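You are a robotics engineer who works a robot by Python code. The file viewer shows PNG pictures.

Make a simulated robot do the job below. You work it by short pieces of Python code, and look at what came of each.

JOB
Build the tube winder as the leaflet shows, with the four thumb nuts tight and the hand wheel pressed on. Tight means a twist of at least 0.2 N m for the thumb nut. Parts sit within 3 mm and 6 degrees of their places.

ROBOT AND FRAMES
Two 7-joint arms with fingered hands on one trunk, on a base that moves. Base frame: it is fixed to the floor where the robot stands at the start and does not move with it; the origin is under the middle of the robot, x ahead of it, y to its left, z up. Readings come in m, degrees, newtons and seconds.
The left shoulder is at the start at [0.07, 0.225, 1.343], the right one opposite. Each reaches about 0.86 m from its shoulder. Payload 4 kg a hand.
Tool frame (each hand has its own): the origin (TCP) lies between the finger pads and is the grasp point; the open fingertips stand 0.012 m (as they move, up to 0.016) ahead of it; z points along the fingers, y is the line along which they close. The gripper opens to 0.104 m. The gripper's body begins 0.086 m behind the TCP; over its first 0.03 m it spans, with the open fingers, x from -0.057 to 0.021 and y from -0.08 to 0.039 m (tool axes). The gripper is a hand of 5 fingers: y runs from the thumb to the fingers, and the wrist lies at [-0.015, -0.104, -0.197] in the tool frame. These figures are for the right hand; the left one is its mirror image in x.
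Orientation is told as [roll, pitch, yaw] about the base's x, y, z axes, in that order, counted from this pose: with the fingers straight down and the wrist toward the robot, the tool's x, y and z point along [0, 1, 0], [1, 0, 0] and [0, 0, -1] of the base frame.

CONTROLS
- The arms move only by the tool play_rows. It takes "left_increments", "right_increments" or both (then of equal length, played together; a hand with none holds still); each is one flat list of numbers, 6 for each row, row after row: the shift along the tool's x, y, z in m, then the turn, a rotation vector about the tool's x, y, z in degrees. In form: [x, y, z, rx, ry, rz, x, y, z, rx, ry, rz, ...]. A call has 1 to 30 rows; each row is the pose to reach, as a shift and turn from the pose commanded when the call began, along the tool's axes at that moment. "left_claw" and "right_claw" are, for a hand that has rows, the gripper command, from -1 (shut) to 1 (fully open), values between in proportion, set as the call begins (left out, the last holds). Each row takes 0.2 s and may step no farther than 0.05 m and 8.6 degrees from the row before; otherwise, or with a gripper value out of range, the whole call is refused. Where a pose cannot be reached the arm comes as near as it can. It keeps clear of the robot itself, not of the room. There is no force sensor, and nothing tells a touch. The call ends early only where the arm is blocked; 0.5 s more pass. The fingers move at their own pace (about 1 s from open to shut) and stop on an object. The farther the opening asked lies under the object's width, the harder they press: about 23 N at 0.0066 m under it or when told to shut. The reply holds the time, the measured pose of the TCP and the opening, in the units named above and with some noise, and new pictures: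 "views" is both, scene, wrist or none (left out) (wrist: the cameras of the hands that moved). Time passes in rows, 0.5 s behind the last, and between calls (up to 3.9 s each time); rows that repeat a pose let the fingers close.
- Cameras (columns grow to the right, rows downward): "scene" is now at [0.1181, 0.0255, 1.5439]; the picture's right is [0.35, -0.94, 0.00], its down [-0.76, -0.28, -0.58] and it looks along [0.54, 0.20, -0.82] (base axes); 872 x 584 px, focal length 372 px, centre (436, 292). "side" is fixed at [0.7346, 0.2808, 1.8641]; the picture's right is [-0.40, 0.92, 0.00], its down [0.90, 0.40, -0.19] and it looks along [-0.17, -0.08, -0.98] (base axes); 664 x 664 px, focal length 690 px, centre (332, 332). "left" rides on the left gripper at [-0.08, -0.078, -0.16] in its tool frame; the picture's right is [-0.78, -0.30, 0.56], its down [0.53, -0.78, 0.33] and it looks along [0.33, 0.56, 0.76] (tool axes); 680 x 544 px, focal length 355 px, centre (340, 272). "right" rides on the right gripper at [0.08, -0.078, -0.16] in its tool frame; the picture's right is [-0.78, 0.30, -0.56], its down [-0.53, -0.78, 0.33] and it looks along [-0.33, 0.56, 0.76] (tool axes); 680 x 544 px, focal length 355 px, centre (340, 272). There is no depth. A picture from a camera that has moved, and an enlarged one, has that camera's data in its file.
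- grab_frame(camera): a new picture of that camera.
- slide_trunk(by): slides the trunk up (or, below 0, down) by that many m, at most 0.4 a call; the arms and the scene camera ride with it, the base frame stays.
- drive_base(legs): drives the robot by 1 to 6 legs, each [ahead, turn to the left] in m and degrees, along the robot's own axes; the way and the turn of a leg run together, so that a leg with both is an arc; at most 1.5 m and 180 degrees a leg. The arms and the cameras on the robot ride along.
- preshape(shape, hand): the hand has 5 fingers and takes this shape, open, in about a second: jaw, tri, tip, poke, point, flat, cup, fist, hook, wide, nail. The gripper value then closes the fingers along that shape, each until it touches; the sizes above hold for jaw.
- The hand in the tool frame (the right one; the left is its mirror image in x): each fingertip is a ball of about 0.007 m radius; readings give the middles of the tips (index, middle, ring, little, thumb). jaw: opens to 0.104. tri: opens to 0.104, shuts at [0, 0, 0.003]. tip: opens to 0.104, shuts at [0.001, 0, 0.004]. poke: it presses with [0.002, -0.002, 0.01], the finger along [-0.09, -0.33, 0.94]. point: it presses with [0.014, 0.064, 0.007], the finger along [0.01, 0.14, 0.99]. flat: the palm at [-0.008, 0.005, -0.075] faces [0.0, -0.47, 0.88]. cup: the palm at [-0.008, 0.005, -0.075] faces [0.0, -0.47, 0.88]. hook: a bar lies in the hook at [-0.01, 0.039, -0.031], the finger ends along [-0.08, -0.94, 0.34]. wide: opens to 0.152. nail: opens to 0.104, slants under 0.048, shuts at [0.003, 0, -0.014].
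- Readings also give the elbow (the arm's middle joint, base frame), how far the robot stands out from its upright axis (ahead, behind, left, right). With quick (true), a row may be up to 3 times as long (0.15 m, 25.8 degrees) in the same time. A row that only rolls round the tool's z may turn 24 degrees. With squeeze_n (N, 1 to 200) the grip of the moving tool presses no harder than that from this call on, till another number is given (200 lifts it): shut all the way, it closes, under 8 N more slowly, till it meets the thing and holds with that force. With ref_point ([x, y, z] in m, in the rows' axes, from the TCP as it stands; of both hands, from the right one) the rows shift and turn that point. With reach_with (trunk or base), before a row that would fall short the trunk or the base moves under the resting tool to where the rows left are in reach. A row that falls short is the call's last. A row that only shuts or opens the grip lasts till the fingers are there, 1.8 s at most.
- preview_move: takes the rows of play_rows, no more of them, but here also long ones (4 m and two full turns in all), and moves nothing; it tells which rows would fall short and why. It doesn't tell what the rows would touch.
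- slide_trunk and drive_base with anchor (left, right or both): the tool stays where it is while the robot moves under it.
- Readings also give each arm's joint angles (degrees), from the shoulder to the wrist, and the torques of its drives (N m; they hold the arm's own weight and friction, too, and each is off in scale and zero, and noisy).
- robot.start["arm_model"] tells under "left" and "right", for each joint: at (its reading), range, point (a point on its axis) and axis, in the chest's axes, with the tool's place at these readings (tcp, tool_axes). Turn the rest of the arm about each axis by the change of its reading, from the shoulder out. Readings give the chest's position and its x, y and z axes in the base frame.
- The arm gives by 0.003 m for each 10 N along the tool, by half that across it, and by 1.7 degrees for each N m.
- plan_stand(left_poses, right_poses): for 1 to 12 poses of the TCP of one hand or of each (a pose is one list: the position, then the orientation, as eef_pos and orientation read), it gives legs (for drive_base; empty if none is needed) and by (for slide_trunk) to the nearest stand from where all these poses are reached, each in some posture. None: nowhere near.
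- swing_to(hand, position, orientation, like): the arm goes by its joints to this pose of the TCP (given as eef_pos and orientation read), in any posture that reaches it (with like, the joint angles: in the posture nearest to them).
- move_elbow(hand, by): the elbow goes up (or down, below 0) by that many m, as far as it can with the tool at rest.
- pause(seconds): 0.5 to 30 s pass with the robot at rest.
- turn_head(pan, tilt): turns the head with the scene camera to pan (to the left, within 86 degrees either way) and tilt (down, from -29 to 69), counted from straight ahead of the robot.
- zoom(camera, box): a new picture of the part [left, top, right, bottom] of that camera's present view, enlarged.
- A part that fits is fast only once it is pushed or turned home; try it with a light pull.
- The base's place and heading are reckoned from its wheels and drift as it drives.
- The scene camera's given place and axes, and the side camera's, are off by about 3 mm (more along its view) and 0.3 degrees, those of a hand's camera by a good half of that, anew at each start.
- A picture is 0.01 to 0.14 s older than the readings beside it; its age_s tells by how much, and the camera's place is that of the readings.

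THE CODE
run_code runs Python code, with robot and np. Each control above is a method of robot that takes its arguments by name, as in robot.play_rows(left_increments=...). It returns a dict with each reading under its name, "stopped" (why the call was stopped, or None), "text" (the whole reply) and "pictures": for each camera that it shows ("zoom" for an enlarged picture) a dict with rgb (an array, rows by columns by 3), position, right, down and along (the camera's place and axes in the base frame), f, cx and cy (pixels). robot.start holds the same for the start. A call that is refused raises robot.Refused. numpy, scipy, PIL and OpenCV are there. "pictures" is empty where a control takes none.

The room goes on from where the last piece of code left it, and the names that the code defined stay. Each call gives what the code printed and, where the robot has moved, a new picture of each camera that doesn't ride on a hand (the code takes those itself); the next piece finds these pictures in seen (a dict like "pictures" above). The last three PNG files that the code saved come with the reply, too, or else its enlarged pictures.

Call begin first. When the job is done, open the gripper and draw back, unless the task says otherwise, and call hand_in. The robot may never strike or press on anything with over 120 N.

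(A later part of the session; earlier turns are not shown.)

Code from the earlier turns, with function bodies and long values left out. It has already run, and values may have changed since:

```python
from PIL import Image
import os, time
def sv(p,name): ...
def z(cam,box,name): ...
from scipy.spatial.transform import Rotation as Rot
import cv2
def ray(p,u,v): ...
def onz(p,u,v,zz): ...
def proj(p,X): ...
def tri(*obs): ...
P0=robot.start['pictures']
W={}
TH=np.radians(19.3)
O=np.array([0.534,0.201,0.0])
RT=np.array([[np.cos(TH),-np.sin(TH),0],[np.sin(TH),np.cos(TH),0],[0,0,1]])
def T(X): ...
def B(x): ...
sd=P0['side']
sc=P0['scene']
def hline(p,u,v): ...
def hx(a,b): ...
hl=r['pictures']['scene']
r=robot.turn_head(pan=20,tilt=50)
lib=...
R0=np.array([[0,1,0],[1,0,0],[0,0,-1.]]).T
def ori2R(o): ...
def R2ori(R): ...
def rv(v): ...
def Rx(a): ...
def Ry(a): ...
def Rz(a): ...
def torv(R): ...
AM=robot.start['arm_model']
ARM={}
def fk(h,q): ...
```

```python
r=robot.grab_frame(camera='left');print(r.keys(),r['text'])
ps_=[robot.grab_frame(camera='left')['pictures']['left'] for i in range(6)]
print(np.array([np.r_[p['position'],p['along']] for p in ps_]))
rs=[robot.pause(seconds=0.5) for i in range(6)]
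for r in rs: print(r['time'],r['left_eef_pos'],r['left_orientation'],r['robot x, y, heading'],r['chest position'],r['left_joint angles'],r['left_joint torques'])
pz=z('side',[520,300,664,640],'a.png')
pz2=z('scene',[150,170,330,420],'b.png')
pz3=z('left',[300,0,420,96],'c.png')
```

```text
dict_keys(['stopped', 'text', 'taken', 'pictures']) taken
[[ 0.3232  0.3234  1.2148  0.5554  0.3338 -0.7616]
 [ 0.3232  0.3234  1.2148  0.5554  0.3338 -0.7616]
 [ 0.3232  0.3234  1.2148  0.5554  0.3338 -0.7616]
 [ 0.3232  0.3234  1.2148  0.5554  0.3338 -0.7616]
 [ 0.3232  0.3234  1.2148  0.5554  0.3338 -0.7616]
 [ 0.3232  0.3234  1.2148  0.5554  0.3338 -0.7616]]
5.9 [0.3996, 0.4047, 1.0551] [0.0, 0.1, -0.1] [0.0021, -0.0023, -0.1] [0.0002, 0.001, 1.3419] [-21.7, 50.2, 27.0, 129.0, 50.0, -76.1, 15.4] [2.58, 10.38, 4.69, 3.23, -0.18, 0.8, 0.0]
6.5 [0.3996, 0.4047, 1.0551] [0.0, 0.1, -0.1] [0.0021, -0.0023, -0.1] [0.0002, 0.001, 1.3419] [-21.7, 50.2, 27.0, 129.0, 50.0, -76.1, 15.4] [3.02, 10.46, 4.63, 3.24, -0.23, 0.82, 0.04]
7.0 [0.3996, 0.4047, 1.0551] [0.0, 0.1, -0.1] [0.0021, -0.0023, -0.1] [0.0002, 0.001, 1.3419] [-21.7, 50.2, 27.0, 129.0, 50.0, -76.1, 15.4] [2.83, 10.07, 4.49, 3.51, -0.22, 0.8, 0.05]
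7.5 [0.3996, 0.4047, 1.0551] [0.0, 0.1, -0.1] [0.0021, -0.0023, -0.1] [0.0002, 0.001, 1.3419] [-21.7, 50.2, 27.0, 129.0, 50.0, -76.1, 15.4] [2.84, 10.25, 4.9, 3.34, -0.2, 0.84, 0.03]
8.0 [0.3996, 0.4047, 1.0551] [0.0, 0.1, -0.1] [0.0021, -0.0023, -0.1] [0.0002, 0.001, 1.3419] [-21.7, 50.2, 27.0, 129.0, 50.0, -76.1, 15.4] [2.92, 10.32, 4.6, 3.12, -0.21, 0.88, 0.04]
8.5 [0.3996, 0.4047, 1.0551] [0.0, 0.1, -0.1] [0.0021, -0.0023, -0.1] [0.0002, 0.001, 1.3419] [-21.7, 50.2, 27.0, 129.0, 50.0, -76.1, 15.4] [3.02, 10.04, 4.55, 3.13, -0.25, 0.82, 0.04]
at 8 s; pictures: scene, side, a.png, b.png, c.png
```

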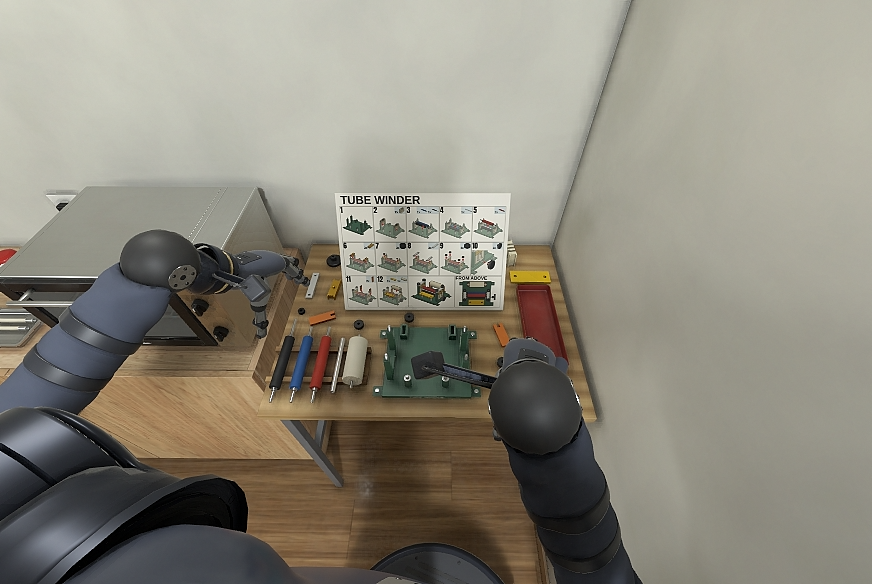

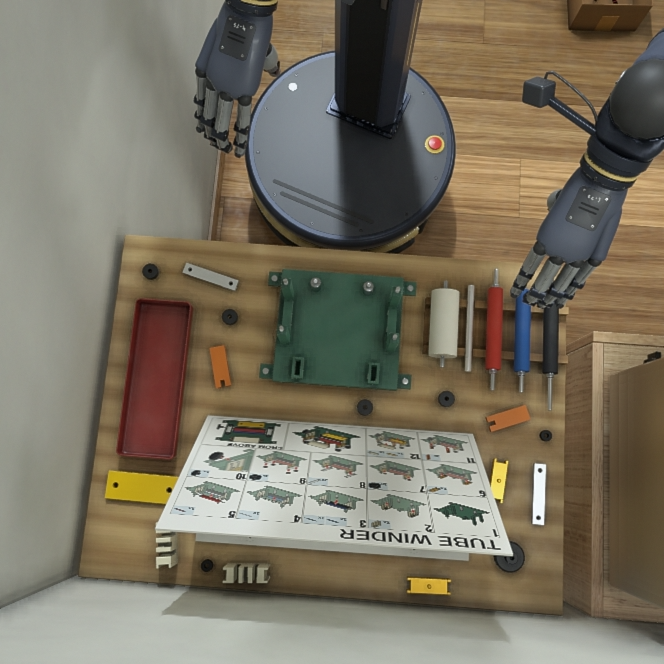

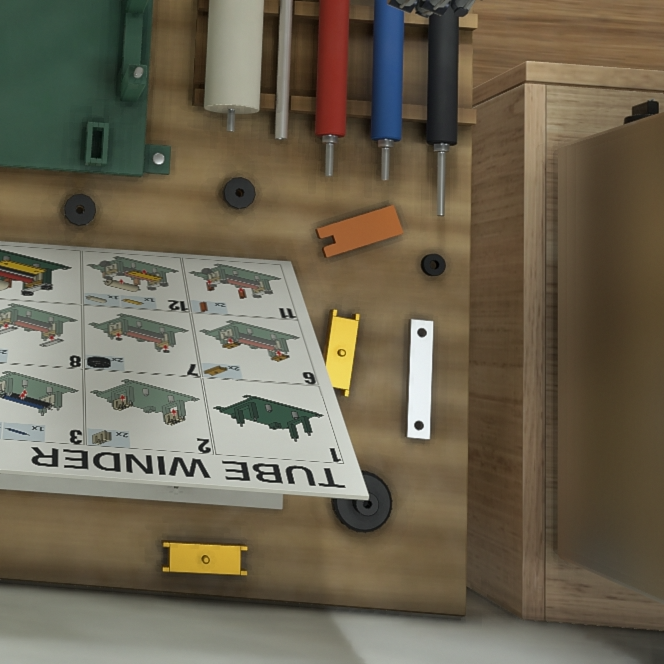

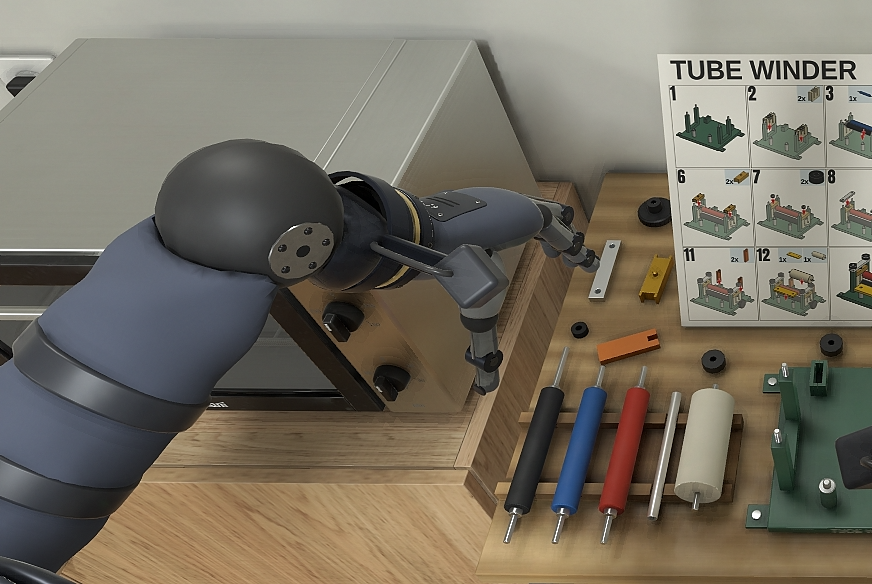

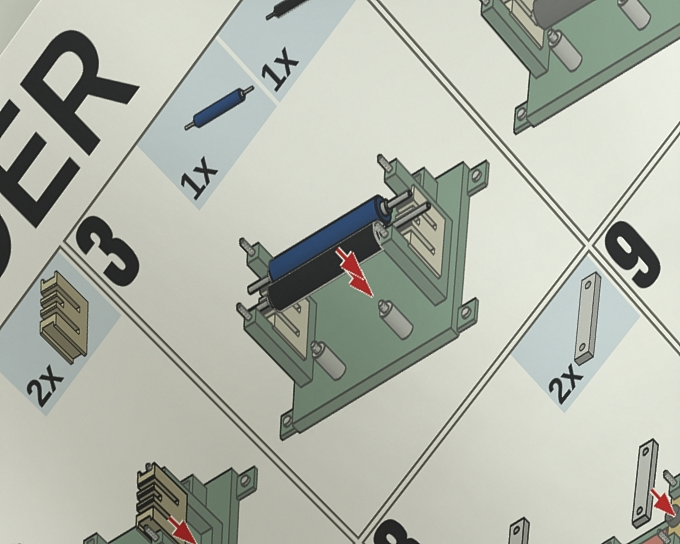

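```python
for k,(a,b) in {'counterFR':((469,467),(527,62)),'ovenFRbot':((462,411),(558,148)),'counterBR':((573,181),(523,620))}.items():
    X,e=tri((pz2,*a),(pz,*b));print(k,T(X),e)
lib2=r'''
S=dict(robot.start)
LOG=[]
def upd(r):
    for k,v in r.items():
        if k not in('pictures','text'): S[k]=v
    LOG.append({k:v for k,v in S.items() if k not in('pictures','arm_model')})
    return r
def meas(h):  # table frame
    return T(S[h+'_eef_pos']),RT.T@ori2R(S[h+'_orientation'])
def chest():
    C=Rot.from_matrix(np.array(S['chest axes'],float).T).as_matrix()
    return T(S['chest position']),RT.T@C
def fkT(h,q=None,ch=None):
    c,C=ch or chest(); q=S[h+'_joint angles'] if q is None else q
    p,R,P,A=fk(h,q); return c+C@p,C@R,P@C.T+c,A@C.T
def tor(R): return Rot.from_matrix(R@R0.T).as_euler('xyz',degrees=True)
def st():
    c,C=chest();print('t',S['time'],'chest',c,'head',round(np.degrees(np.arctan2(C[1,0],C[0,0])),2),'stopped',S.get('stopped'))
    for h in('left','right'):
        p,R=meas(h);print(h,p,tor(R).round(1),'gap',S[h+'_finger_gap'],S[h+'_shape'],'q',S[h+'_joint angles'],'elb',T(S[h+'_elbow']).round(3))
'''
exec(lib2)
r=upd(robot.drive_base(legs=[[0,19.3]]));print(r['text']);st()
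r=upd(robot.turn_head(pan=0,tilt=55))
```

```text
counterFR [-0.0272  0.4129  0.7568] [0.0058, 0.0058]
ovenFRbot [0.0419 0.443  0.7514] [0.004, 0.004]
counterBR [0.4174 0.4225 0.7347] [0.0044, 0.0044]
time: 10.2
left_eef_pos: [0.2426, 0.5151, 1.0551]
left_orientation: [0.1, 0.1, 19.4]
left_finger_gap: 0.1037
left_shape: jaw
left_fingertips: [[-0.0062, 0.0575, 0.0028], [0.0111, 0.0584, 0.0044], [0.0283, 0.0596, 0.0004], [0.0431, 0.0576, -0.0193], [0.0003, -0.0591, 0.0016]]
left_joint angles: [-21.7, 50.2, 26.9, 129.0, 50.0, -76.0, 15.4]
left_joint torques: [3.09, 10.57, 4.25, 3.18, -0.24, 0.7, 0.06]
left_elbow: [-0.1514, 0.4608, 1.1454]
right_eef_pos: [0.3499, 0.1336, 1.0606]
right_orientation: [0.1, 0.0, 19.4]
right_finger_gap: 0.1036
right_shape: jaw
right_fingertips: [[0.0055, 0.0578, 0.0031], [-0.0107, 0.0589, 0.0038], [-0.0277, 0.059, -0.0001], [-0.0431, 0.0575, -0.0186], [0.0004, -0.0589, 0.0019]]
right_joint angles: [11.9, -6.2, -49.2, 129.7, -25.1, -114.8, 34.2]
right_joint torques: [6.38, -4.71, 0.65, 3.49, -0.33, 0.53, 0.07]
right_elbow: [0.1995, -0.1121, 1.0271]
trunk travel left (down, up): [-0.838, 0.102]
robot x, y, heading: [0.0034, -0.0034, 19.5]
stands out: [0.477, 0.27, 0.559, 0.308]
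chest position: [-0.0001, -0.0006, 1.3431]
chest axes: [[0.9429, 0.333, -0.0005], [-0.333, 0.9429, 0.0004], [0.0006, -0.0002, 1.0]]
head pan, tilt: [19.9, 50.0]
t 10.2 chest [-0.5707 -0.0137  1.3431] head 0.15 stopped None
left [-0.1712  0.3928  1.0551] [0.1 0.1 0.1] gap 0.1037 jaw q [-21.7, 50.2, 26.9, 129.0, 50.0, -76.0, 15.4] elb [-0.561  0.472  1.145]
right [-0.196  -0.0028  1.0606] [0.1 0.  0.1] gap 0.1036 jaw q [11.9, -6.2, -49.2, 129.7, -25.1, -114.8, 34.2] elb [-0.419 -0.185  1.027]
at 11 s; pictures: scene, side
```

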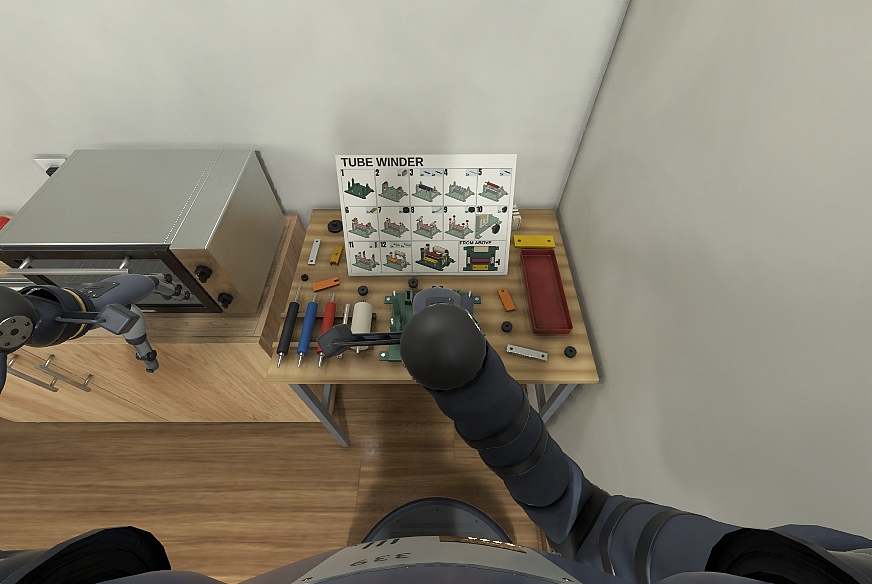

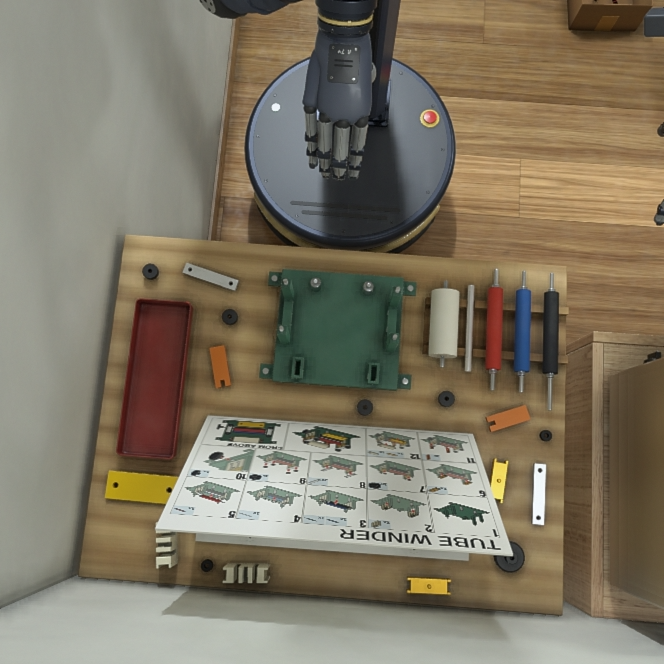

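```python
lib3=r'''
from scipy.optimize import least_squares
ZT=0.755
def mir(h,x):
    x=np.array(x,float).copy()
    if h=='left': x[...,0]*=-1
    return x
WR=np.array([-0.015,-0.104,-0.197]);HA=np.array([0,0.602,0.799])
def hand_spheres(h,gap=0.05):
    L=[(WR,0.042),(WR+HA*0.045,0.038),(WR+HA*0.08,0.033),(np.array([0.08,-0.078,-0.16])-0.012*np.array([-.33,.56,.76]),0.026),(np.array([0.04,-0.078,-0.17]),0.015)]
    for s in (0.11,0.14,0.165):
        for dx in(-0.022,0,0.022): L.append((WR+HA*s+[dx,0,0],0.021))
    g=gap/2+0.007
    for x in (0.010,-0.011,-0.028,-0.045):
        L+= [(np.array([x,0.030+0.35*g,-0.055]),0.012),(np.array([x,0.012+0.8*g,-0.028]),0.010),(np.array([x*0.9,g,0.003 if x>-0.04 else -0.014]),0.007)]
    L+=[(np.array([0,-0.035,-0.095]),0.02),(np.array([0,-0.028-0.3*g,-0.06]),0.014),(np.array([0,-0.012-0.8*g,-0.028]),0.011),(np.array([0,-g,0.003]),0.007)]
    return mir(h,np.array([a for a,b in L])),np.array([b for a,b in L])
def boxd(X,lo,hi):
    q=np.maximum(np.array(lo)-X,X-np.array(hi));return np.linalg.norm(np.maximum(q,0),axis=1)+np.minimum(q.max(1),0)
LA=np.radians(30.1);RL=Ry(30.1);LO=np.array([0.153,0.013,0.757])
ENV={'back':lambda X:0.423-X[:,0],'rwall':lambda X:X[:,1]+0.386,
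 'table':lambda X:boxd(X,[-0.135,-0.372,0.72],[0.414,0.368,ZT]),
 'counter':lambda X:boxd(X,[-0.04,0.41,0],[0.43,2,0.757]),
 'oven':lambda X:boxd(X,[0.015,0.438,0.7],[0.40,0.9,0.99]),
 'leaf':lambda X:boxd((X-LO)@RL,[-0.001,-0.211,0],[0.005,0.211,0.305]),
 'postL':lambda X:boxd(X,[-0.056,0.075,0.7],[0.034,0.093,0.872]),
 'postR':lambda X:boxd(X,[-0.056,-0.093,0.7],[0.034,-0.075,0.872])}
def body(h,q,ch=None,gap=0.05):
    p,R,P,A=fkT(h,q,ch);Hs,Hr=hand_spheres(h,gap)
    X=[p+Hs@R.T];r=[Hr];n=['hand%d'%i for i in range(len(Hr))]
    t=np.linspace(0,1,7)[:,None]
    X+=[P[1]+(P[3]-P[1])*t,P[3]+(P[5]-P[3])*t];r+=[np.linspace(0.07,0.052,7),np.linspace(0.052,0.038,7)];n+=['up%d'%i for i in range(7)]+['fore%d'%i for i in range(7)]
    return np.vstack(X),np.concatenate(r),n
def clear(h,q,ch=None,gap=0.05,skip=()):
    X,r,n=body(h,q,ch,gap);out={}
    for k,f in ENV.items():
        if k in skip: continue
        d=f(X)-r;i=d.argmin();out[k]=(round(float(d[i]),3),n[i])
    return out
def worst(c,n=3): return sorted([(v[0],k,v[1]) for k,v in c.items()])[:n]
def jac(h,q,ch=None):
    p,R,P,A=fkT(h,q,ch);return p,R,np.vstack([np.cross(A,p-P).T,A.T])
def ik(h,p,R,q0,ch=None,it=60,mg=2):
    ch=ch or chest();q=np.array(q0,float);rg=ARM[h]['rg']
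    for i in range(it):
        pp,RR,J=jac(h,q,ch);e=np.r_[p-pp,0.2*Rot.from_matrix(R@RR.T).as_rotvec()];J=J.copy();J[3:]*=0.2
        if np.linalg.norm(e)<2e-5:break
        for k in range(3):
            dq=J.T@np.linalg.solve(J@J.T+1e-4*np.eye(6),e)
            bad=((q<=rg[:,0]+mg+1e-6)&(dq<0))|((q>=rg[:,1]-mg-1e-6)&(dq>0))
            if not bad.any():break
            J[:,bad]=0
        dq=np.degrees(dq);dq*=min(1,20/max(1e-9,np.abs(dq).max()));q=np.clip(q+dq,rg[:,0]+mg,rg[:,1]-mg)
    return q,np.linalg.norm(e)
def chs(u,v,zz,hd): return np.array([u,v,zz]),Rz(hd)
def RR(roll=0,pitch=0,yaw=0): return ori2R([roll,pitch,yaw])
'''
exec(lib3)
for h in('left','right'):print(worst(clear(h,S[h+'_joint angles'])))
r=robot.preview_move(left_increments=[-0.1,0.1,0,0,0,0, -0.1,0.3,0,0,0,0]);print(r)
```

```text
[(0.16, 'oven', 'hand22'), (0.288, 'table', 'hand16'), (0.302, 'counter', 'hand22')]
[(0.078, 'rwall', 'up0'), (0.212, 'postR', 'hand22'), (0.217, 'postL', 'hand16')]
{'stopped': None, 'text': 'every row is in reach\nleft fingertips at the last pose, as now bent (base frame): [[0.616, 0.534, 1.052], [0.611, 0.551, 1.051], [0.606, 0.567, 1.055], [0.599, 0.58, 1.074], [0.504, 0.501, 1.053]]', 'every row is in reach': '', 'left fingertips at the last pose, as now bent (base frame)': [[0.616, 0.534, 1.052], [0.611, 0.551, 1.051], [0.606, 0.567, 1.055], [0.599, 0.58, 1.074], [0.504, 0.501, 1.053]], 'pictures': {}}
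at 11 s; pictures: scene, side
```

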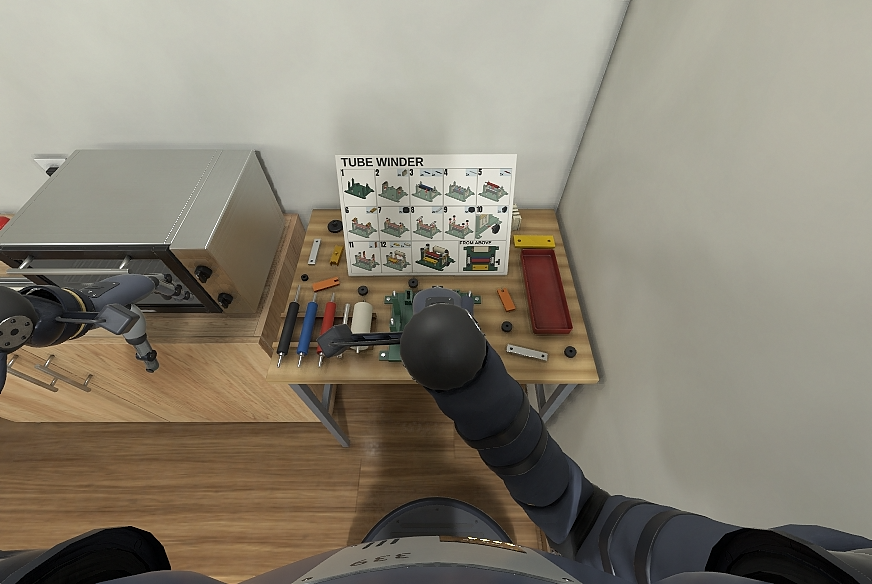

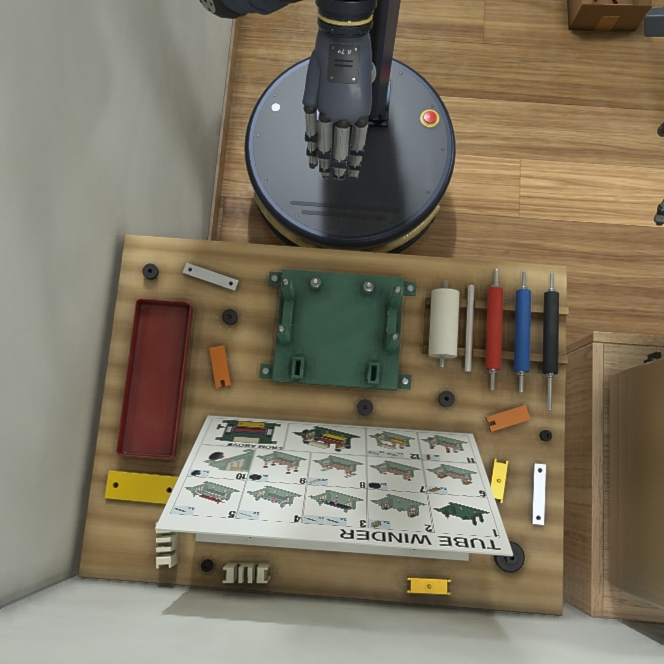

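```python
lib4=r'''
CMD={}
def resync(h=None):
    for h in ([h] if h else ['left','right']):
        p,R=meas(h);p2,R2,_,_=fkT(h);CMD[h]=(p.copy(),R.copy())
def interp(p0,Ra,p1,Rb,step,astep,ref=None):
    w=torv(Ra.T@Rb);ref=np.zeros(3) if ref is None else np.array(ref,float)
    a=p0+Ra@ref;b=p1+Rb@ref
    n=int(max(1,np.ceil(max(np.linalg.norm(p1-p0),np.linalg.norm(b-a))/step-1e-6),np.ceil(np.linalg.norm(w)/astep-1e-6)))
    out=[]
    for i in range(1,n+1):
        Ri=Ra@rv(w*i/n);out.append((a+(b-a)*i/n-Ri@ref,Ri))
    return out
def simulate(h,poses,q=None,ch=None,gap=None,skip=()):
    q=np.array(S[h+'_joint angles'] if q is None else q,float);best={};emax=0;gap=S[h+'_finger_gap'] if gap is None else gap
    for p,R in poses:
        q,e=ik(h,p,R,q,ch);emax=max(emax,e)
        for k,v in clear(h,q,ch,gap,skip).items():
            if k not in best or v[0]<best[k][0]:best[k]=v
    return q,emax,best
class Halt(Exception):pass
def play(h,poses,claw=None,squeeze=None,chunk=30,quiet=False):
    r=None
    for i in range(0,len(poses),chunk):
        p0,Ra=CMD[h];rows=[]
        for p,R in poses[i:i+chunk]: rows+=[float(x) for x in np.r_[Ra.T@(p-p0),torv(Ra.T@R)]]
        kw={h+'_increments':rows}
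        if claw is not None and i==0: kw[h+'_claw']=float(claw)
        if squeeze is not None and i==0: kw['squeeze_n']=float(squeeze)
        r=upd(robot.play_rows(**kw))
        CMD[h]=tuple(x.copy() for x in poses[min(i+chunk,len(poses))-1])
        if r['stopped']:
            print('STOPPED',r['stopped']);pm,Rm=meas(h);print('want',CMD[h][0],'is',pm,torv(Rm@CMD[h][1].T));resync(h);raise Halt(r['stopped'])
    return r
def err(h):
    p,R=meas(h);return ((p-CMD[h][0])*1000).round(1),torv(R@CMD[h][1].T).round(2)
def go(h,p=None,R=None,d=None,claw=None,squeeze=None,step=0.025,astep=6,hold=0,minc=0.004,skip=(),ref=None,chunk=30,v=True,check=True):
    p0,Ra=CMD[h];p=p0.copy() if p is None else np.array(p,float);R=Ra if R is None else R
    if d is not None:p=p+np.array(d,float)
    poses=interp(p0,Ra,p,R,step,astep,ref)
    if check:
        q,e,best=simulate(h,poses,skip=skip);w=worst(best,2)
        if e>0.002 or w[0][0]<minc: print('NOT MOVED ik',round(e,4),w,q.round(0));raise Halt('check')
    r=play(h,poses+[poses[-1]]*hold,claw,squeeze,chunk)
    if v: print(h,'at',CMD[h][0],tor(CMD[h][1]).round(1),'err',*err(h),'gap',S[h+'_finger_gap'],'q',S[h+'_joint angles'],worst(clear(h,S[h+'_joint angles'],gap=S[h+'_finger_gap']),2))
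    return r
def grab(c): return robot.grab_frame(camera=c)['pictures'][c]
def drive(legs,**kw):
    r=upd(robot.drive_base(legs=[[float(a),float(b)] for a,b in legs],**kw));resync();st();return r
def trunk(by,**kw):
    r=upd(robot.slide_trunk(by=float(by),**kw));resync();st();return r
'''
exec(lib4)
resync()
go('left',[-0.2,0.25,1.06],RR())
go('right',[-0.2,-0.08,1.06],RR())
drive([[0.14,0]])
```

```text
NOT MOVED ik 0.0206 [(0.146, 'oven', 'hand22'), (0.236, 'postL', 'hand16')] [ -1.  53.  -6. 142.  37. -89.  42.]
Traceback (most recent call last):
  File "code12", line 56, in <module>
    go('left',[-0.2,0.25,1.06],RR())
    ~~^^^^^^^^^^^^^^^^^^^^^^^^^^^^^^
Halt: check
at 11 s; pictures: none, as the robot has not moved
```

```python
go('left',[-0.14,0.25,1.03],RR())
go('right',[-0.16,-0.08,1.03],RR())
drive([[0.14,0]])
sv(grab('left'),'a.png');sv(grab('right'),'b.png')
```

```text
left at [-0.14  0.25  1.03] [ 0.  0. -0.] err [ 1.2 -1.2 -0.2] [0.1 0.  0.2] gap 0.1037 q [2.5, 42.1, -10.5, 134.1, 26.1, -87.3, 34.4] [(0.175, 'oven', 'hand24'), (0.207, 'postL', 'hand16')]
right at [-0.16 -0.08  1.03] [ 0.  0. -0.] err [ 0.8 -0.3 -0.4] [-0.   0.   0.2] gap 0.1036 q [10.6, 7.0, -37.0, 131.6, -10.8, -106.1, 33.3] [(0.066, 'rwall', 'up6'), (0.153, 'postR', 'hand19')]
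t 15.7 chest [-0.4329 -0.0122  1.3426] head 0.21 stopped None
left [-0.0026  0.2509  1.0305] [ 0.  -0.2  0.2] gap 0.1037 jaw q [2.5, 42.2, -10.5, 134.0, 26.2, -87.2, 34.3] elb [-0.33   0.431  1.097]
right [-0.0217 -0.0789  1.0318] [ 0.1 -0.1  0.2] gap 0.1036 jaw q [10.6, 6.9, -37.1, 131.8, -10.9, -106.3, 33.3] elb [-0.284 -0.264  1.023]
at 16 s; pictures: scene, side, a.png, b.png
```

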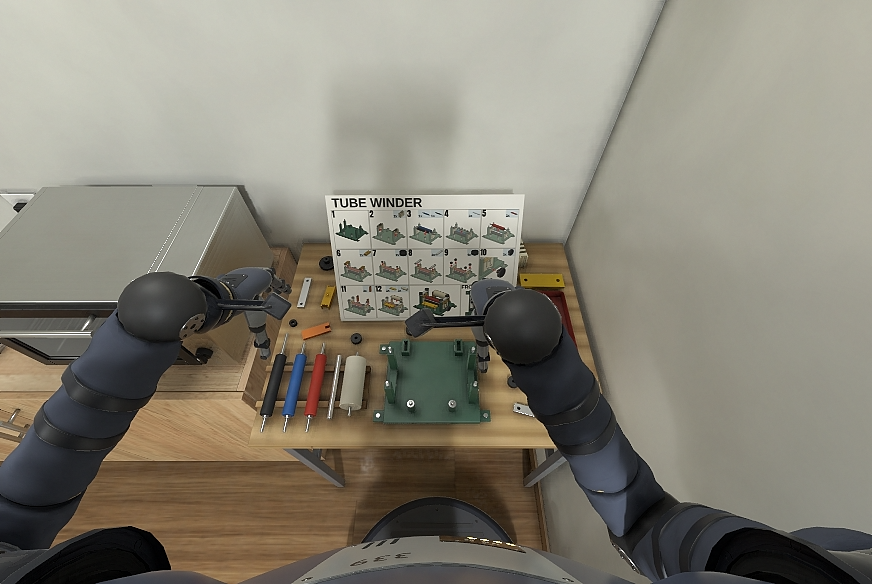

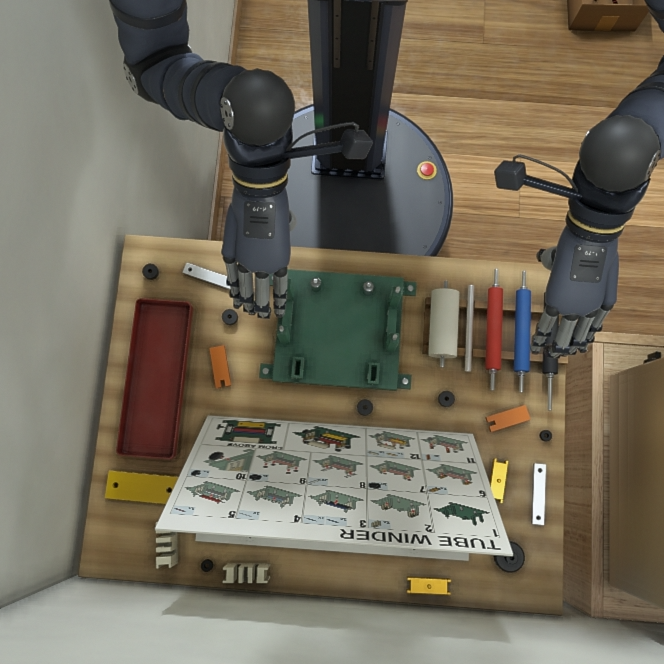

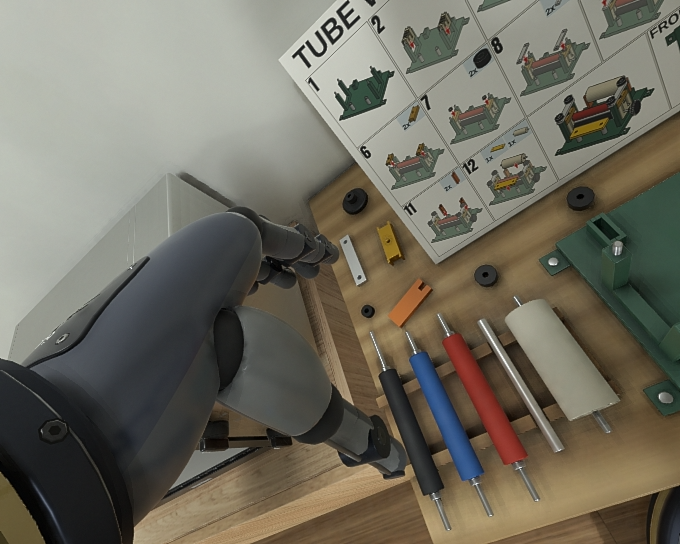

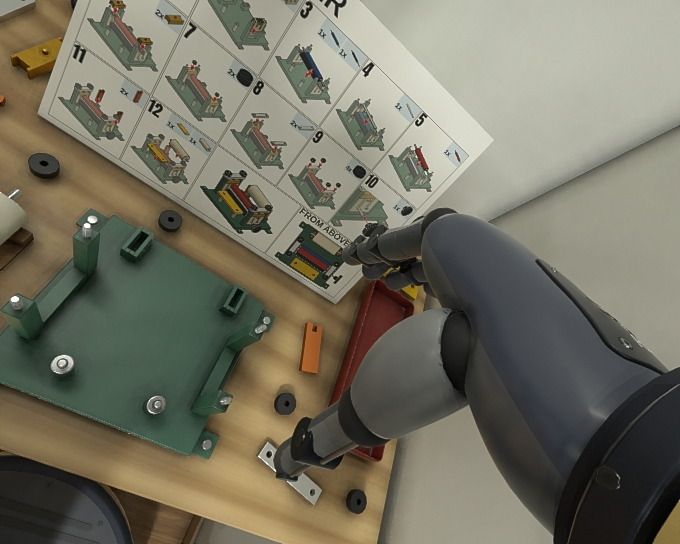

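```python
lib5=r'''
SZ={'left':(680,544),'right':(680,544),'scene':(872,584),'side':(664,664)}
def hires(c,k=2):
    w,hh=SZ[c];im=np.zeros((hh*k,w*k,3),np.uint8);p=None
    for i in range(k):
        for j in range(k):
            q=robot.zoom(camera=c,box=[w*i/k,hh*j/k,w*(i+1)/k,hh*(j+1)/k])['pictures']['zoom']
            im[hh*j:hh*(j+1),w*i:w*(i+1)]=q['rgb']
            if p is None:p=dict(q)
    p['rgb']=im;p['cam']=c;stamp(p);return p
def stamp(p):
    p['S']={k:v for k,v in S.items() if k not in('pictures','arm_model')};p['CMD']={h:(a.copy(),b.copy()) for h,(a,b) in CMD.items()};return p
'''
exec(lib5)
t0=time.time();p=hires('left');print(time.time()-t0,p['f'],p['cx'],p['cy'])
q=robot.zoom(camera='left',box=[340,272,680,544])['pictures']['zoom'];print(q['f'],q['cx'],q['cy'])
V=[p,hires('right'),hires('scene'),]
for pp,o in [([0.03,0.25,1.02],(0,-25,0)),([0.05,0.2,1.0],(15,-25,20)),([0.03,0.22,0.97],(-15,-20,25)),([0.06,0.16,1.0],(0,-35,10)),([0.0,0.2,1.08],(10,-35,35)),([0.07,0.26,0.95],(0,-30,-20)),([0.02,0.28,1.05],(-20,-30,0))]:
    go('left',pp,RR(*o),hold=2);V.append(hires('left'))
go('left',[-0.02,0.3,1.05],RR(0,-10,0))
Image.fromarray(np.vstack([np.hstack([cv2.resize(v['rgb'],(453,362)) for v in V[i:i+3]]) for i in (3,6)])).save('a.png')
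```

```text
4.136732339859009 709.7 680.0 544.0
709.7 0.0 0.0
left at [0.03 0.25 1.02] [  0. -25.  -0.] err [ 3.2 -0.  -0.8] [0.09 0.3  0.04] gap 0.1037 q [-14.8, 36.5, -7.5, 133.3, 0.8, -54.1, 36.5] [(0.153, 'oven', 'hand24'), (0.191, 'postL', 'hand29')]
left at [0.05 0.2  1.  ] [ 15. -25.  20.] err [ 3.4 -1.1  0.7] [ 0.03  0.44 -0.12] gap 0.1037 q [0.4, 10.1, -29.0, 120.5, -45.8, -83.0, 41.2] [(0.127, 'postL', 'hand29'), (0.162, 'leaf', 'hand16')]
left at [0.03 0.22 0.97] [-15. -20.  25.] err [ 3.8 -0.2 -1.1] [-0.13  0.27 -0.  ] gap 0.1037 q [-13.7, 23.9, -15.0, 127.2, -17.7, -59.5, 59.3] [(0.121, 'postL', 'hand29'), (0.141, 'oven', 'hand24')]
left at [0.06 0.16 1.  ] [  0. -35.  10.] err [ 4.   0.3 -1.9] [ 0.13  0.23 -0.09] gap 0.1037 q [-8.0, 17.4, -27.3, 123.3, -40.3, -55.8, 52.4] [(0.101, 'postL', 'hand29'), (0.162, 'leaf', 'hand16')]
left at [0.   0.2  1.08] [ 10. -35.  35.] err [ 3.1 -0.4  0.5] [-0.23  0.33 -0.1 ] gap 0.1037 q [1.1, 8.5, -38.4, 130.9, -64.9, -98.1, 46.1] [(0.182, 'postL', 'hand29'), (0.22, 'oven', 'hand22')]
left at [0.07 0.26 0.95] [  0. -30. -20.] err [ 3.5 -0.4 -1.4] [-0.1   0.25  0.2 ] gap 0.1037 q [-3.4, 58.1, -28.7, 110.0, -4.6, -14.9, 56.8] [(0.098, 'oven', 'hand5'), (0.127, 'leaf', 'hand22')]
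left at [0.02 0.28 1.05] [-20. -30.  -0.] err [ 5.2  0.2 -0.2] [ 0.17  0.2  -0.2 ] gap 0.1037 q [-32.7, 65.3, 3.5, 127.9, 0.8, -18.7, 75.8] [(0.122, 'oven', 'hand11'), (0.224, 'leaf', 'hand19')]
left at [-0.02  0.3   1.05] [  0. -10.  -0.] err [ 3.6  0.7 -0.8] [ 0.   0.3 -0.1] gap 0.1037 q [-16.6, 82.4, -9.7, 139.3, 20.8, -54.5, 69.6] [(0.12, 'oven', 'hand25'), (0.247, 'leaf', 'hand16')]
at 30 s; pictures: scene, side, a.png
```

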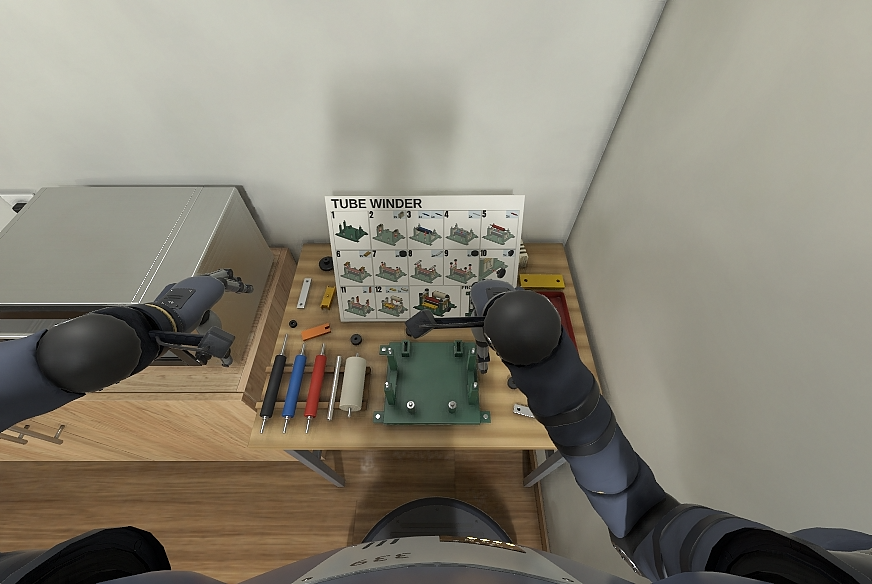

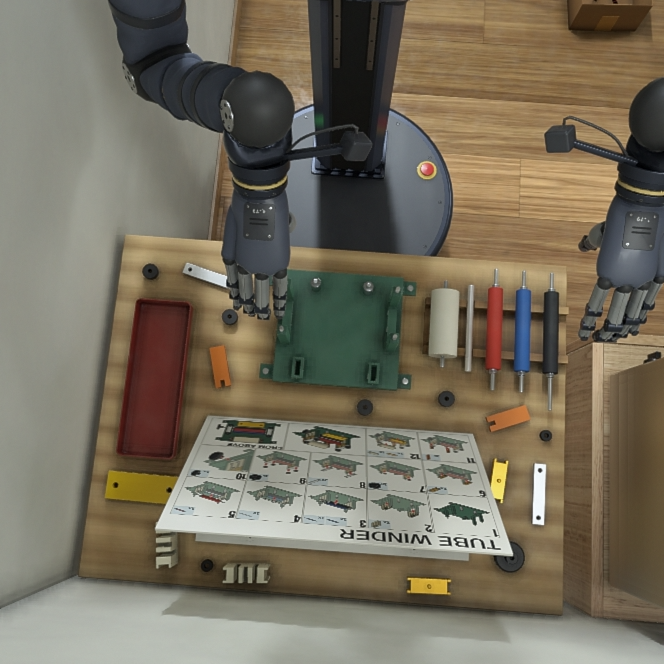

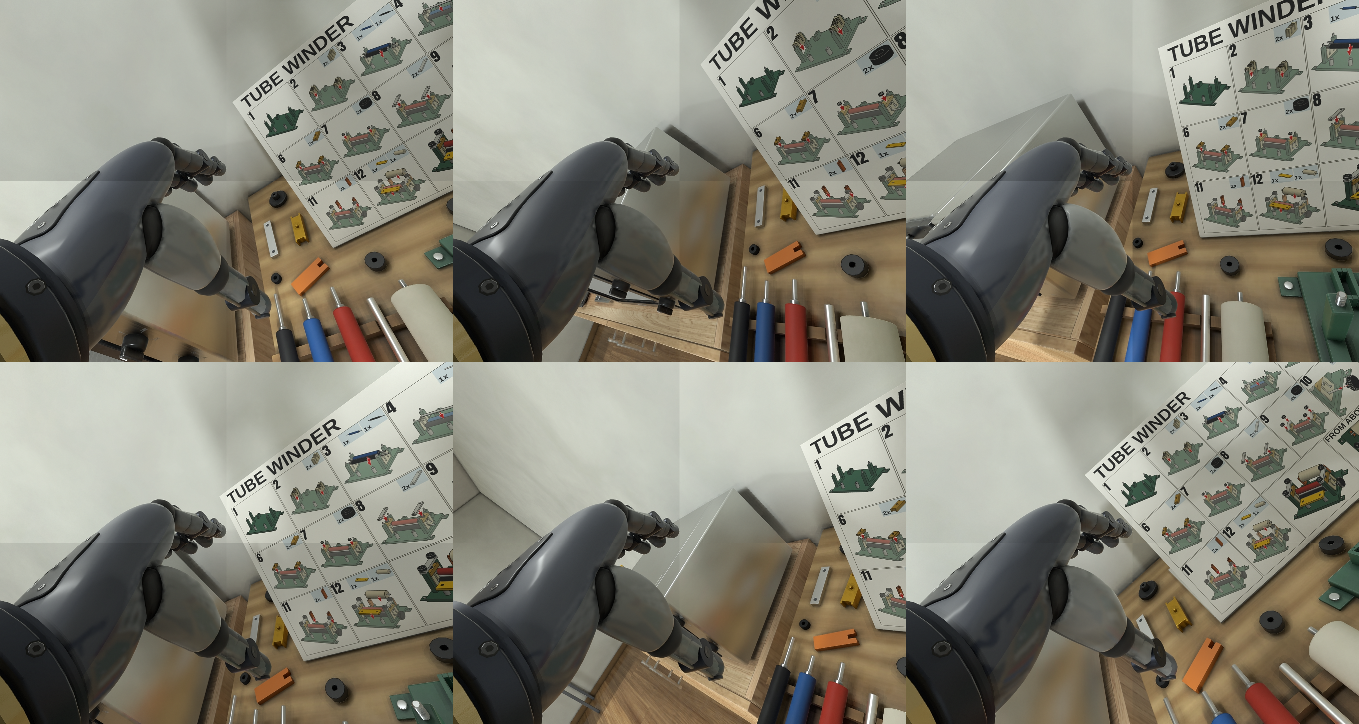

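```python
lib6=r'''
NS={'left':1,'right':1}
def resync(h=None):
    for h in ([h] if h else ['left','right']):
        p,R=meas(h);CMD[h]=(p.copy(),R.copy());NS[h]=1
def learn(h):
    p,R=meas(h);p0,Ra=CMD[h];NS[h]=min(NS[h]+1,10);a=1/NS[h]
    CMD[h]=(p0+a*(p-p0),rv(a*torv(R@Ra.T))@Ra)
def wait(s=0.5): return upd(robot.pause(seconds=s))
def drive(legs,**kw):
    r=upd(robot.drive_base(legs=[[float(a),float(b)] for a,b in legs],**kw));sp=r['stopped'];wait(2);resync();st();print('drive stopped:',sp);return r
def trunk(by,**kw):
    r=upd(robot.slide_trunk(by=float(by),**kw));sp=r['stopped'];wait(1.5);resync();st();print('trunk stopped:',sp);return r
def mv(h,p=None,R=None,d=None,claw=None,squeeze=None,step=0.025,astep=6,hold=1,minc=0.004,skip=(),ref=None,chunk=30,v=True,free=True,check=True):
    p0,Ra=CMD[h];p=p0.copy() if p is None else np.array(p,float);R=Ra if R is None else R
    if d is not None:p=p+np.array(d,float)
    poses=interp(p0,Ra,p,R,step,astep,ref);poses=poses+[poses[-1]]*hold
    for i in range(0,len(poses),chunk):
        if check:
            q,e,best=simulate(h,poses[i:],skip=skip);w=worst(best,2)
            if e>0.002 or w[0][0]<minc: print('NOT MOVED from row',i,'ik',round(e,4),w,q.round(0));raise Halt('check')
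        r=play(h,poses[i:i+chunk],claw if i==0 else None,squeeze if i==0 else None)
    e=err(h)
    if free: learn(h)
    if v: print(h,CMD[h][0],tor(CMD[h][1]).round(1),'err',*e,'gap',S[h+'_finger_gap'],'q',np.round(S[h+'_joint angles']).astype(int),worst(clear(h,S[h+'_joint angles'],gap=S[h+'_finger_gap'],skip=skip),2))
    return r
'''
exec(lib6)
wait();resync()
for pp,o in [([0.0,-0.05,1.02],(0,-15,0)),([0.02,-0.06,1.0],(-12,-20,-15)),([0.02,-0.03,0.97],(10,-15,-25)),([0.05,-0.03,0.98],(0,-30,-10)),([0.0,-0.06,1.05],(-10,-25,-35)),([0.03,-0.02,0.95],(0,-10,10)),([0.02,-0.1,1.0],(-10,-10,0))]:
    mv('right',pp,RR(*o),hold=2,chunk=3,minc=0.025);V.append(hires('right'));print(T(S['right_elbow']))
Image.fromarray(np.vstack([np.hstack([cv2.resize(v['rgb'],(453,362)) for v in V[i:i+3]]) for i in (10,13)])).save('a.png')
```

```text
right [ 0.0004 -0.0506  1.0208] [ -0.2 -15.    0. ] err [ 0.8 -1.2  1.5] [-0.29 -0.    0.02] gap 0.1036 q [  9  11 -49 129 -25 -91  44] [(0.047, 'rwall', 'up6'), (0.127, 'postR', 'hand29')]
[-0.2979 -0.2873  1.0217]
right [ 0.0199 -0.0599  1.    ] [-12.  -19.9 -15. ] err [-0.4  0.2  0.1] [0.05 0.19 0.1 ] gap 0.1036 q [  12    2  -55  113  -47 -101   51] [(0.078, 'rwall', 'up0'), (0.103, 'postR', 'hand29')]
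[-0.2782 -0.2332  1.0205]
right [ 0.0205 -0.0296  0.9699] [ 10. -15. -25.] err [ 2.   1.6 -0.4] [ 0.09 -0.04  0.03] gap 0.1036 q [  6   3 -50 114 -41 -89  69] [(0.079, 'rwall', 'up0'), (0.099, 'postR', 'hand29')]
[-0.3153 -0.2404  1.0137]
right [ 0.0499 -0.0301  0.98  ] [ -0.1 -30.  -10. ] err [-0.5 -0.3  0. ] [-0.22  0.24 -0.15] gap 0.1036 q [ 10   9 -56 110 -48 -80  65] [(0.064, 'rwall', 'up6'), (0.085, 'postR', 'hand29')]
[-0.2909 -0.273   1.0202]
right [ 0.0002 -0.0598  1.0495] [ -9.9 -25.  -34.8] err [ 1.4  1.2 -2.7] [ 0.33 -0.47  1.25] gap 0.1036 q [  14   -7  -56  110  -63 -115   55] [(0.079, 'rwall', 'up0'), (0.147, 'postR', 'hand29')]
[-0.2682 -0.1818  1.0317]
right [ 0.0302 -0.0198  0.9496] [  0.  -10.1  10.1] err [ 1.2  1.2 -2.9] [ 0.28 -0.46  1.04] gap 0.1036 q [ 12  13 -48 114 -12 -75  42] [(0.036, 'rwall', 'up6'), (0.069, 'postR', 'hand29')]
[-0.2814 -0.2962  1.0269]
right [ 0.0204 -0.0998  0.9996] [ -9.9 -10.    0.1] err [ 2.9  1.3 -3. ] [ 0.4  -0.2   1.17] gap 0.1036 q [ 13  16 -46 124 -19 -95  40] [(0.021, 'rwall', 'up6'), (0.105, 'postR', 'hand29')]
[-0.2723 -0.3127  1.0321]
at 46 s; pictures: scene, side, a.png
```

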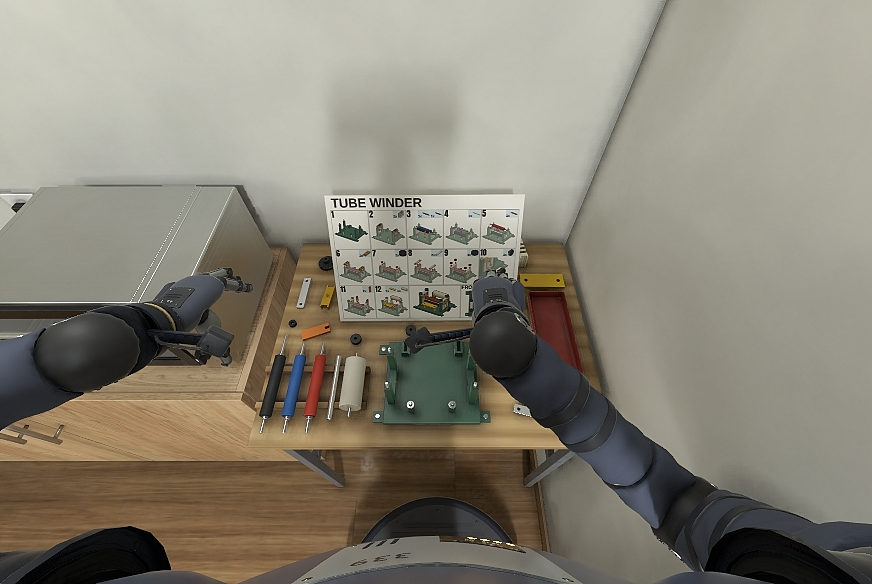

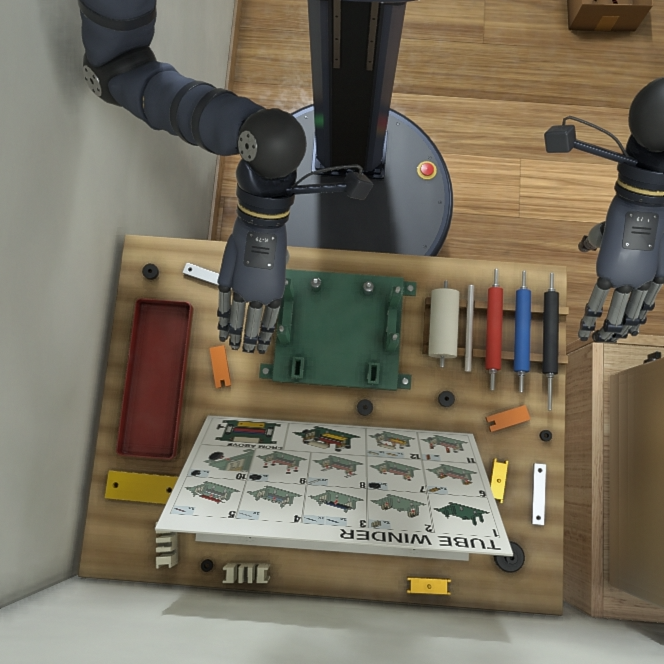

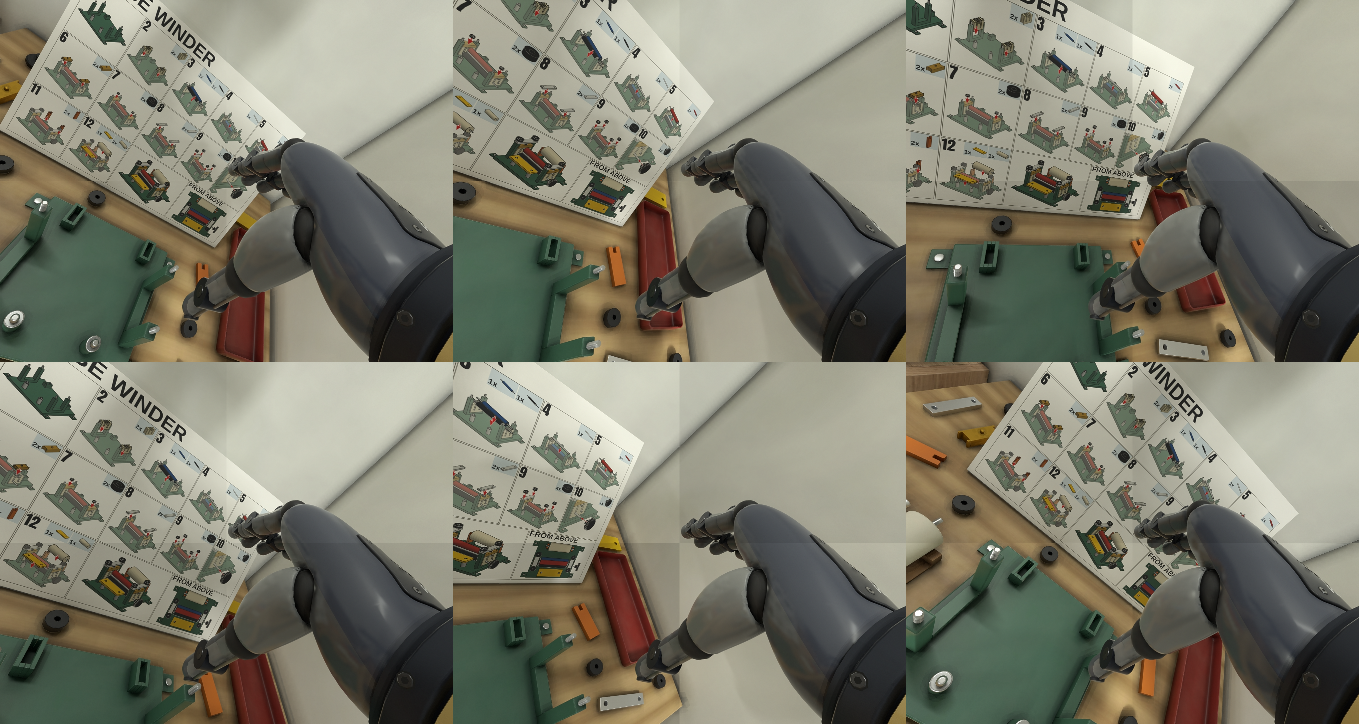

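```python
resync('right')
r=upd(robot.move_elbow(hand='right',by=-0.02));print(r['text'][:300]);wait();resync('right');st()
V.append(hires('side',3));V.append(hires('scene',3))
import pickle;pickle.dump(V,open('V.pkl','wb'))
def camT(p):
    Rc=np.array([p['right'],p['down'],p['along']],float).T;Rc=Rot.from_matrix(Rc).as_matrix()
    return T(p['position']),RT.T@Rc
for v in V:
    if v['cam'] in('left','right'):
        h=v['cam'];c,Rc=camT(v);p=T(v['S'][h+'_eef_pos']);R=RT.T@ori2R(v['S'][h+'_orientation'])
        pc,Rcm=v['CMD'][h]
        print(h,R.T@(c-p),torv(R.T@Rc).round(2),'|',Rcm.T@(c-pc),torv(Rcm.T@Rc).round(2))
```

```text
time: 46.7
left_eef_pos: [0.4183, 0.4796, 1.049]
left_orientation: [-0.1, -9.7, 19.2]
left_finger_gap: 0.1037
left_shape: jaw
left_fingertips: [[-0.0062, 0.0575, 0.0028], [0.0111, 0.0584, 0.0044], [0.0283, 0.0596, 0.0004], [0.0431, 0.0576, -0.0193], [0.0003, -0.0591, 0.0016]]
left_joint angles: [-16
t 47.2 chest [-0.4314 -0.0129  1.3433] head 0.21 stopped None
left [-0.0169  0.3007  1.049 ] [-0.1 -9.7 -0.1] gap 0.1037 jaw q [-16.9, 82.9, -9.2, 139.4, 21.0, -54.4, 69.9] elb [-0.357  0.54   1.293]
right [ 0.023  -0.1     0.9983] [ -9.6 -10.1   1. ] gap 0.1036 jaw q [5.4, 7.1, -37.5, 124.3, -25.4, -89.9, 28.6] elb [-0.311 -0.265  1.017]
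left [-0.0804 -0.0769 -0.16  ] [ -38.58  -38.52 -143.57] | [-0.0804 -0.0769 -0.16  ] [ -38.58  -38.52 -143.57]
right [ 0.0803 -0.0783 -0.1596] [-38.86  38.5  143.43] | [ 0.0803 -0.0783 -0.1596] [-38.86  38.5  143.43]
left [-0.0807 -0.0778 -0.1608] [ -38.52  -38.55 -143.63] | [-0.081  -0.0744 -0.159 ] [ -38.54  -38.13 -143.64]
left [-0.0803 -0.0773 -0.1597] [ -38.63  -38.4  -143.6 ] | [-0.0825 -0.0739 -0.16  ] [ -38.51  -37.97 -143.34]
left [-0.081  -0.0784 -0.1602] [ -38.61  -38.46 -143.53] | [-0.0823 -0.0746 -0.158 ] [ -38.54  -38.07 -143.65]
left [-0.0814 -0.0767 -0.1612] [ -38.7   -38.55 -143.45] | [-0.0818 -0.0742 -0.1575] [ -38.65  -38.29 -143.29]
left [-0.0798 -0.0774 -0.1587] [ -38.67  -38.62 -143.71] | [-0.0817 -0.0743 -0.1587] [ -38.39  -38.17 -143.66]
left [-0.0793 -0.0779 -0.1608] [ -38.43  -38.45 -143.62] | [-0.0787 -0.0747 -0.1582] [ -38.43  -38.17 -143.92]
left [-0.082  -0.0785 -0.1584] [ -38.78  -38.44 -143.69] | [-0.0807 -0.0735 -0.1561] [ -38.65  -38.1  -143.55]
right [ 0.0811 -0.078  -0.1605] [-38.42  38.57 143.63] | [ 0.0808 -0.0774 -0.1609] [-38.56  38.53 143.52]
right [ 0.0807 -0.0784 -0.1596] [-38.55  38.55 143.59] | [ 0.0805 -0.0784 -0.1599] [-38.44  38.42 143.54]
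right [ 0.0789 -0.0781 -0.1609] [-38.7   38.46 143.68] | [ 0.0803 -0.0774 -0.1602] [-38.61  38.48 143.72]
right [ 0.0799 -0.0783 -0.1603] [-38.67  38.45 143.6 ] | [ 0.0803 -0.0782 -0.1603] [-38.9   38.16 143.51]
right [ 0.0808 -0.0789 -0.1603] [-38.56  38.38 143.57] | [ 0.0793 -0.0814 -0.1591] [-37.28  39.19 143.28]
right [ 0.08  -0.077 -0.16 ] [-38.46  38.39 143.67] | [ 0.0787 -0.0786 -0.1572] [-37.81  39.21 142.98]
right [ 0.0794 -0.0773 -0.1598] [-38.52  38.16 143.78] | [ 0.0783 -0.0774 -0.1573] [-37.57  38.93 143.15]
at 47 s; pictures: scene, side, 161_zoom.png, 162_zoom.png, 163_zoom.png
```

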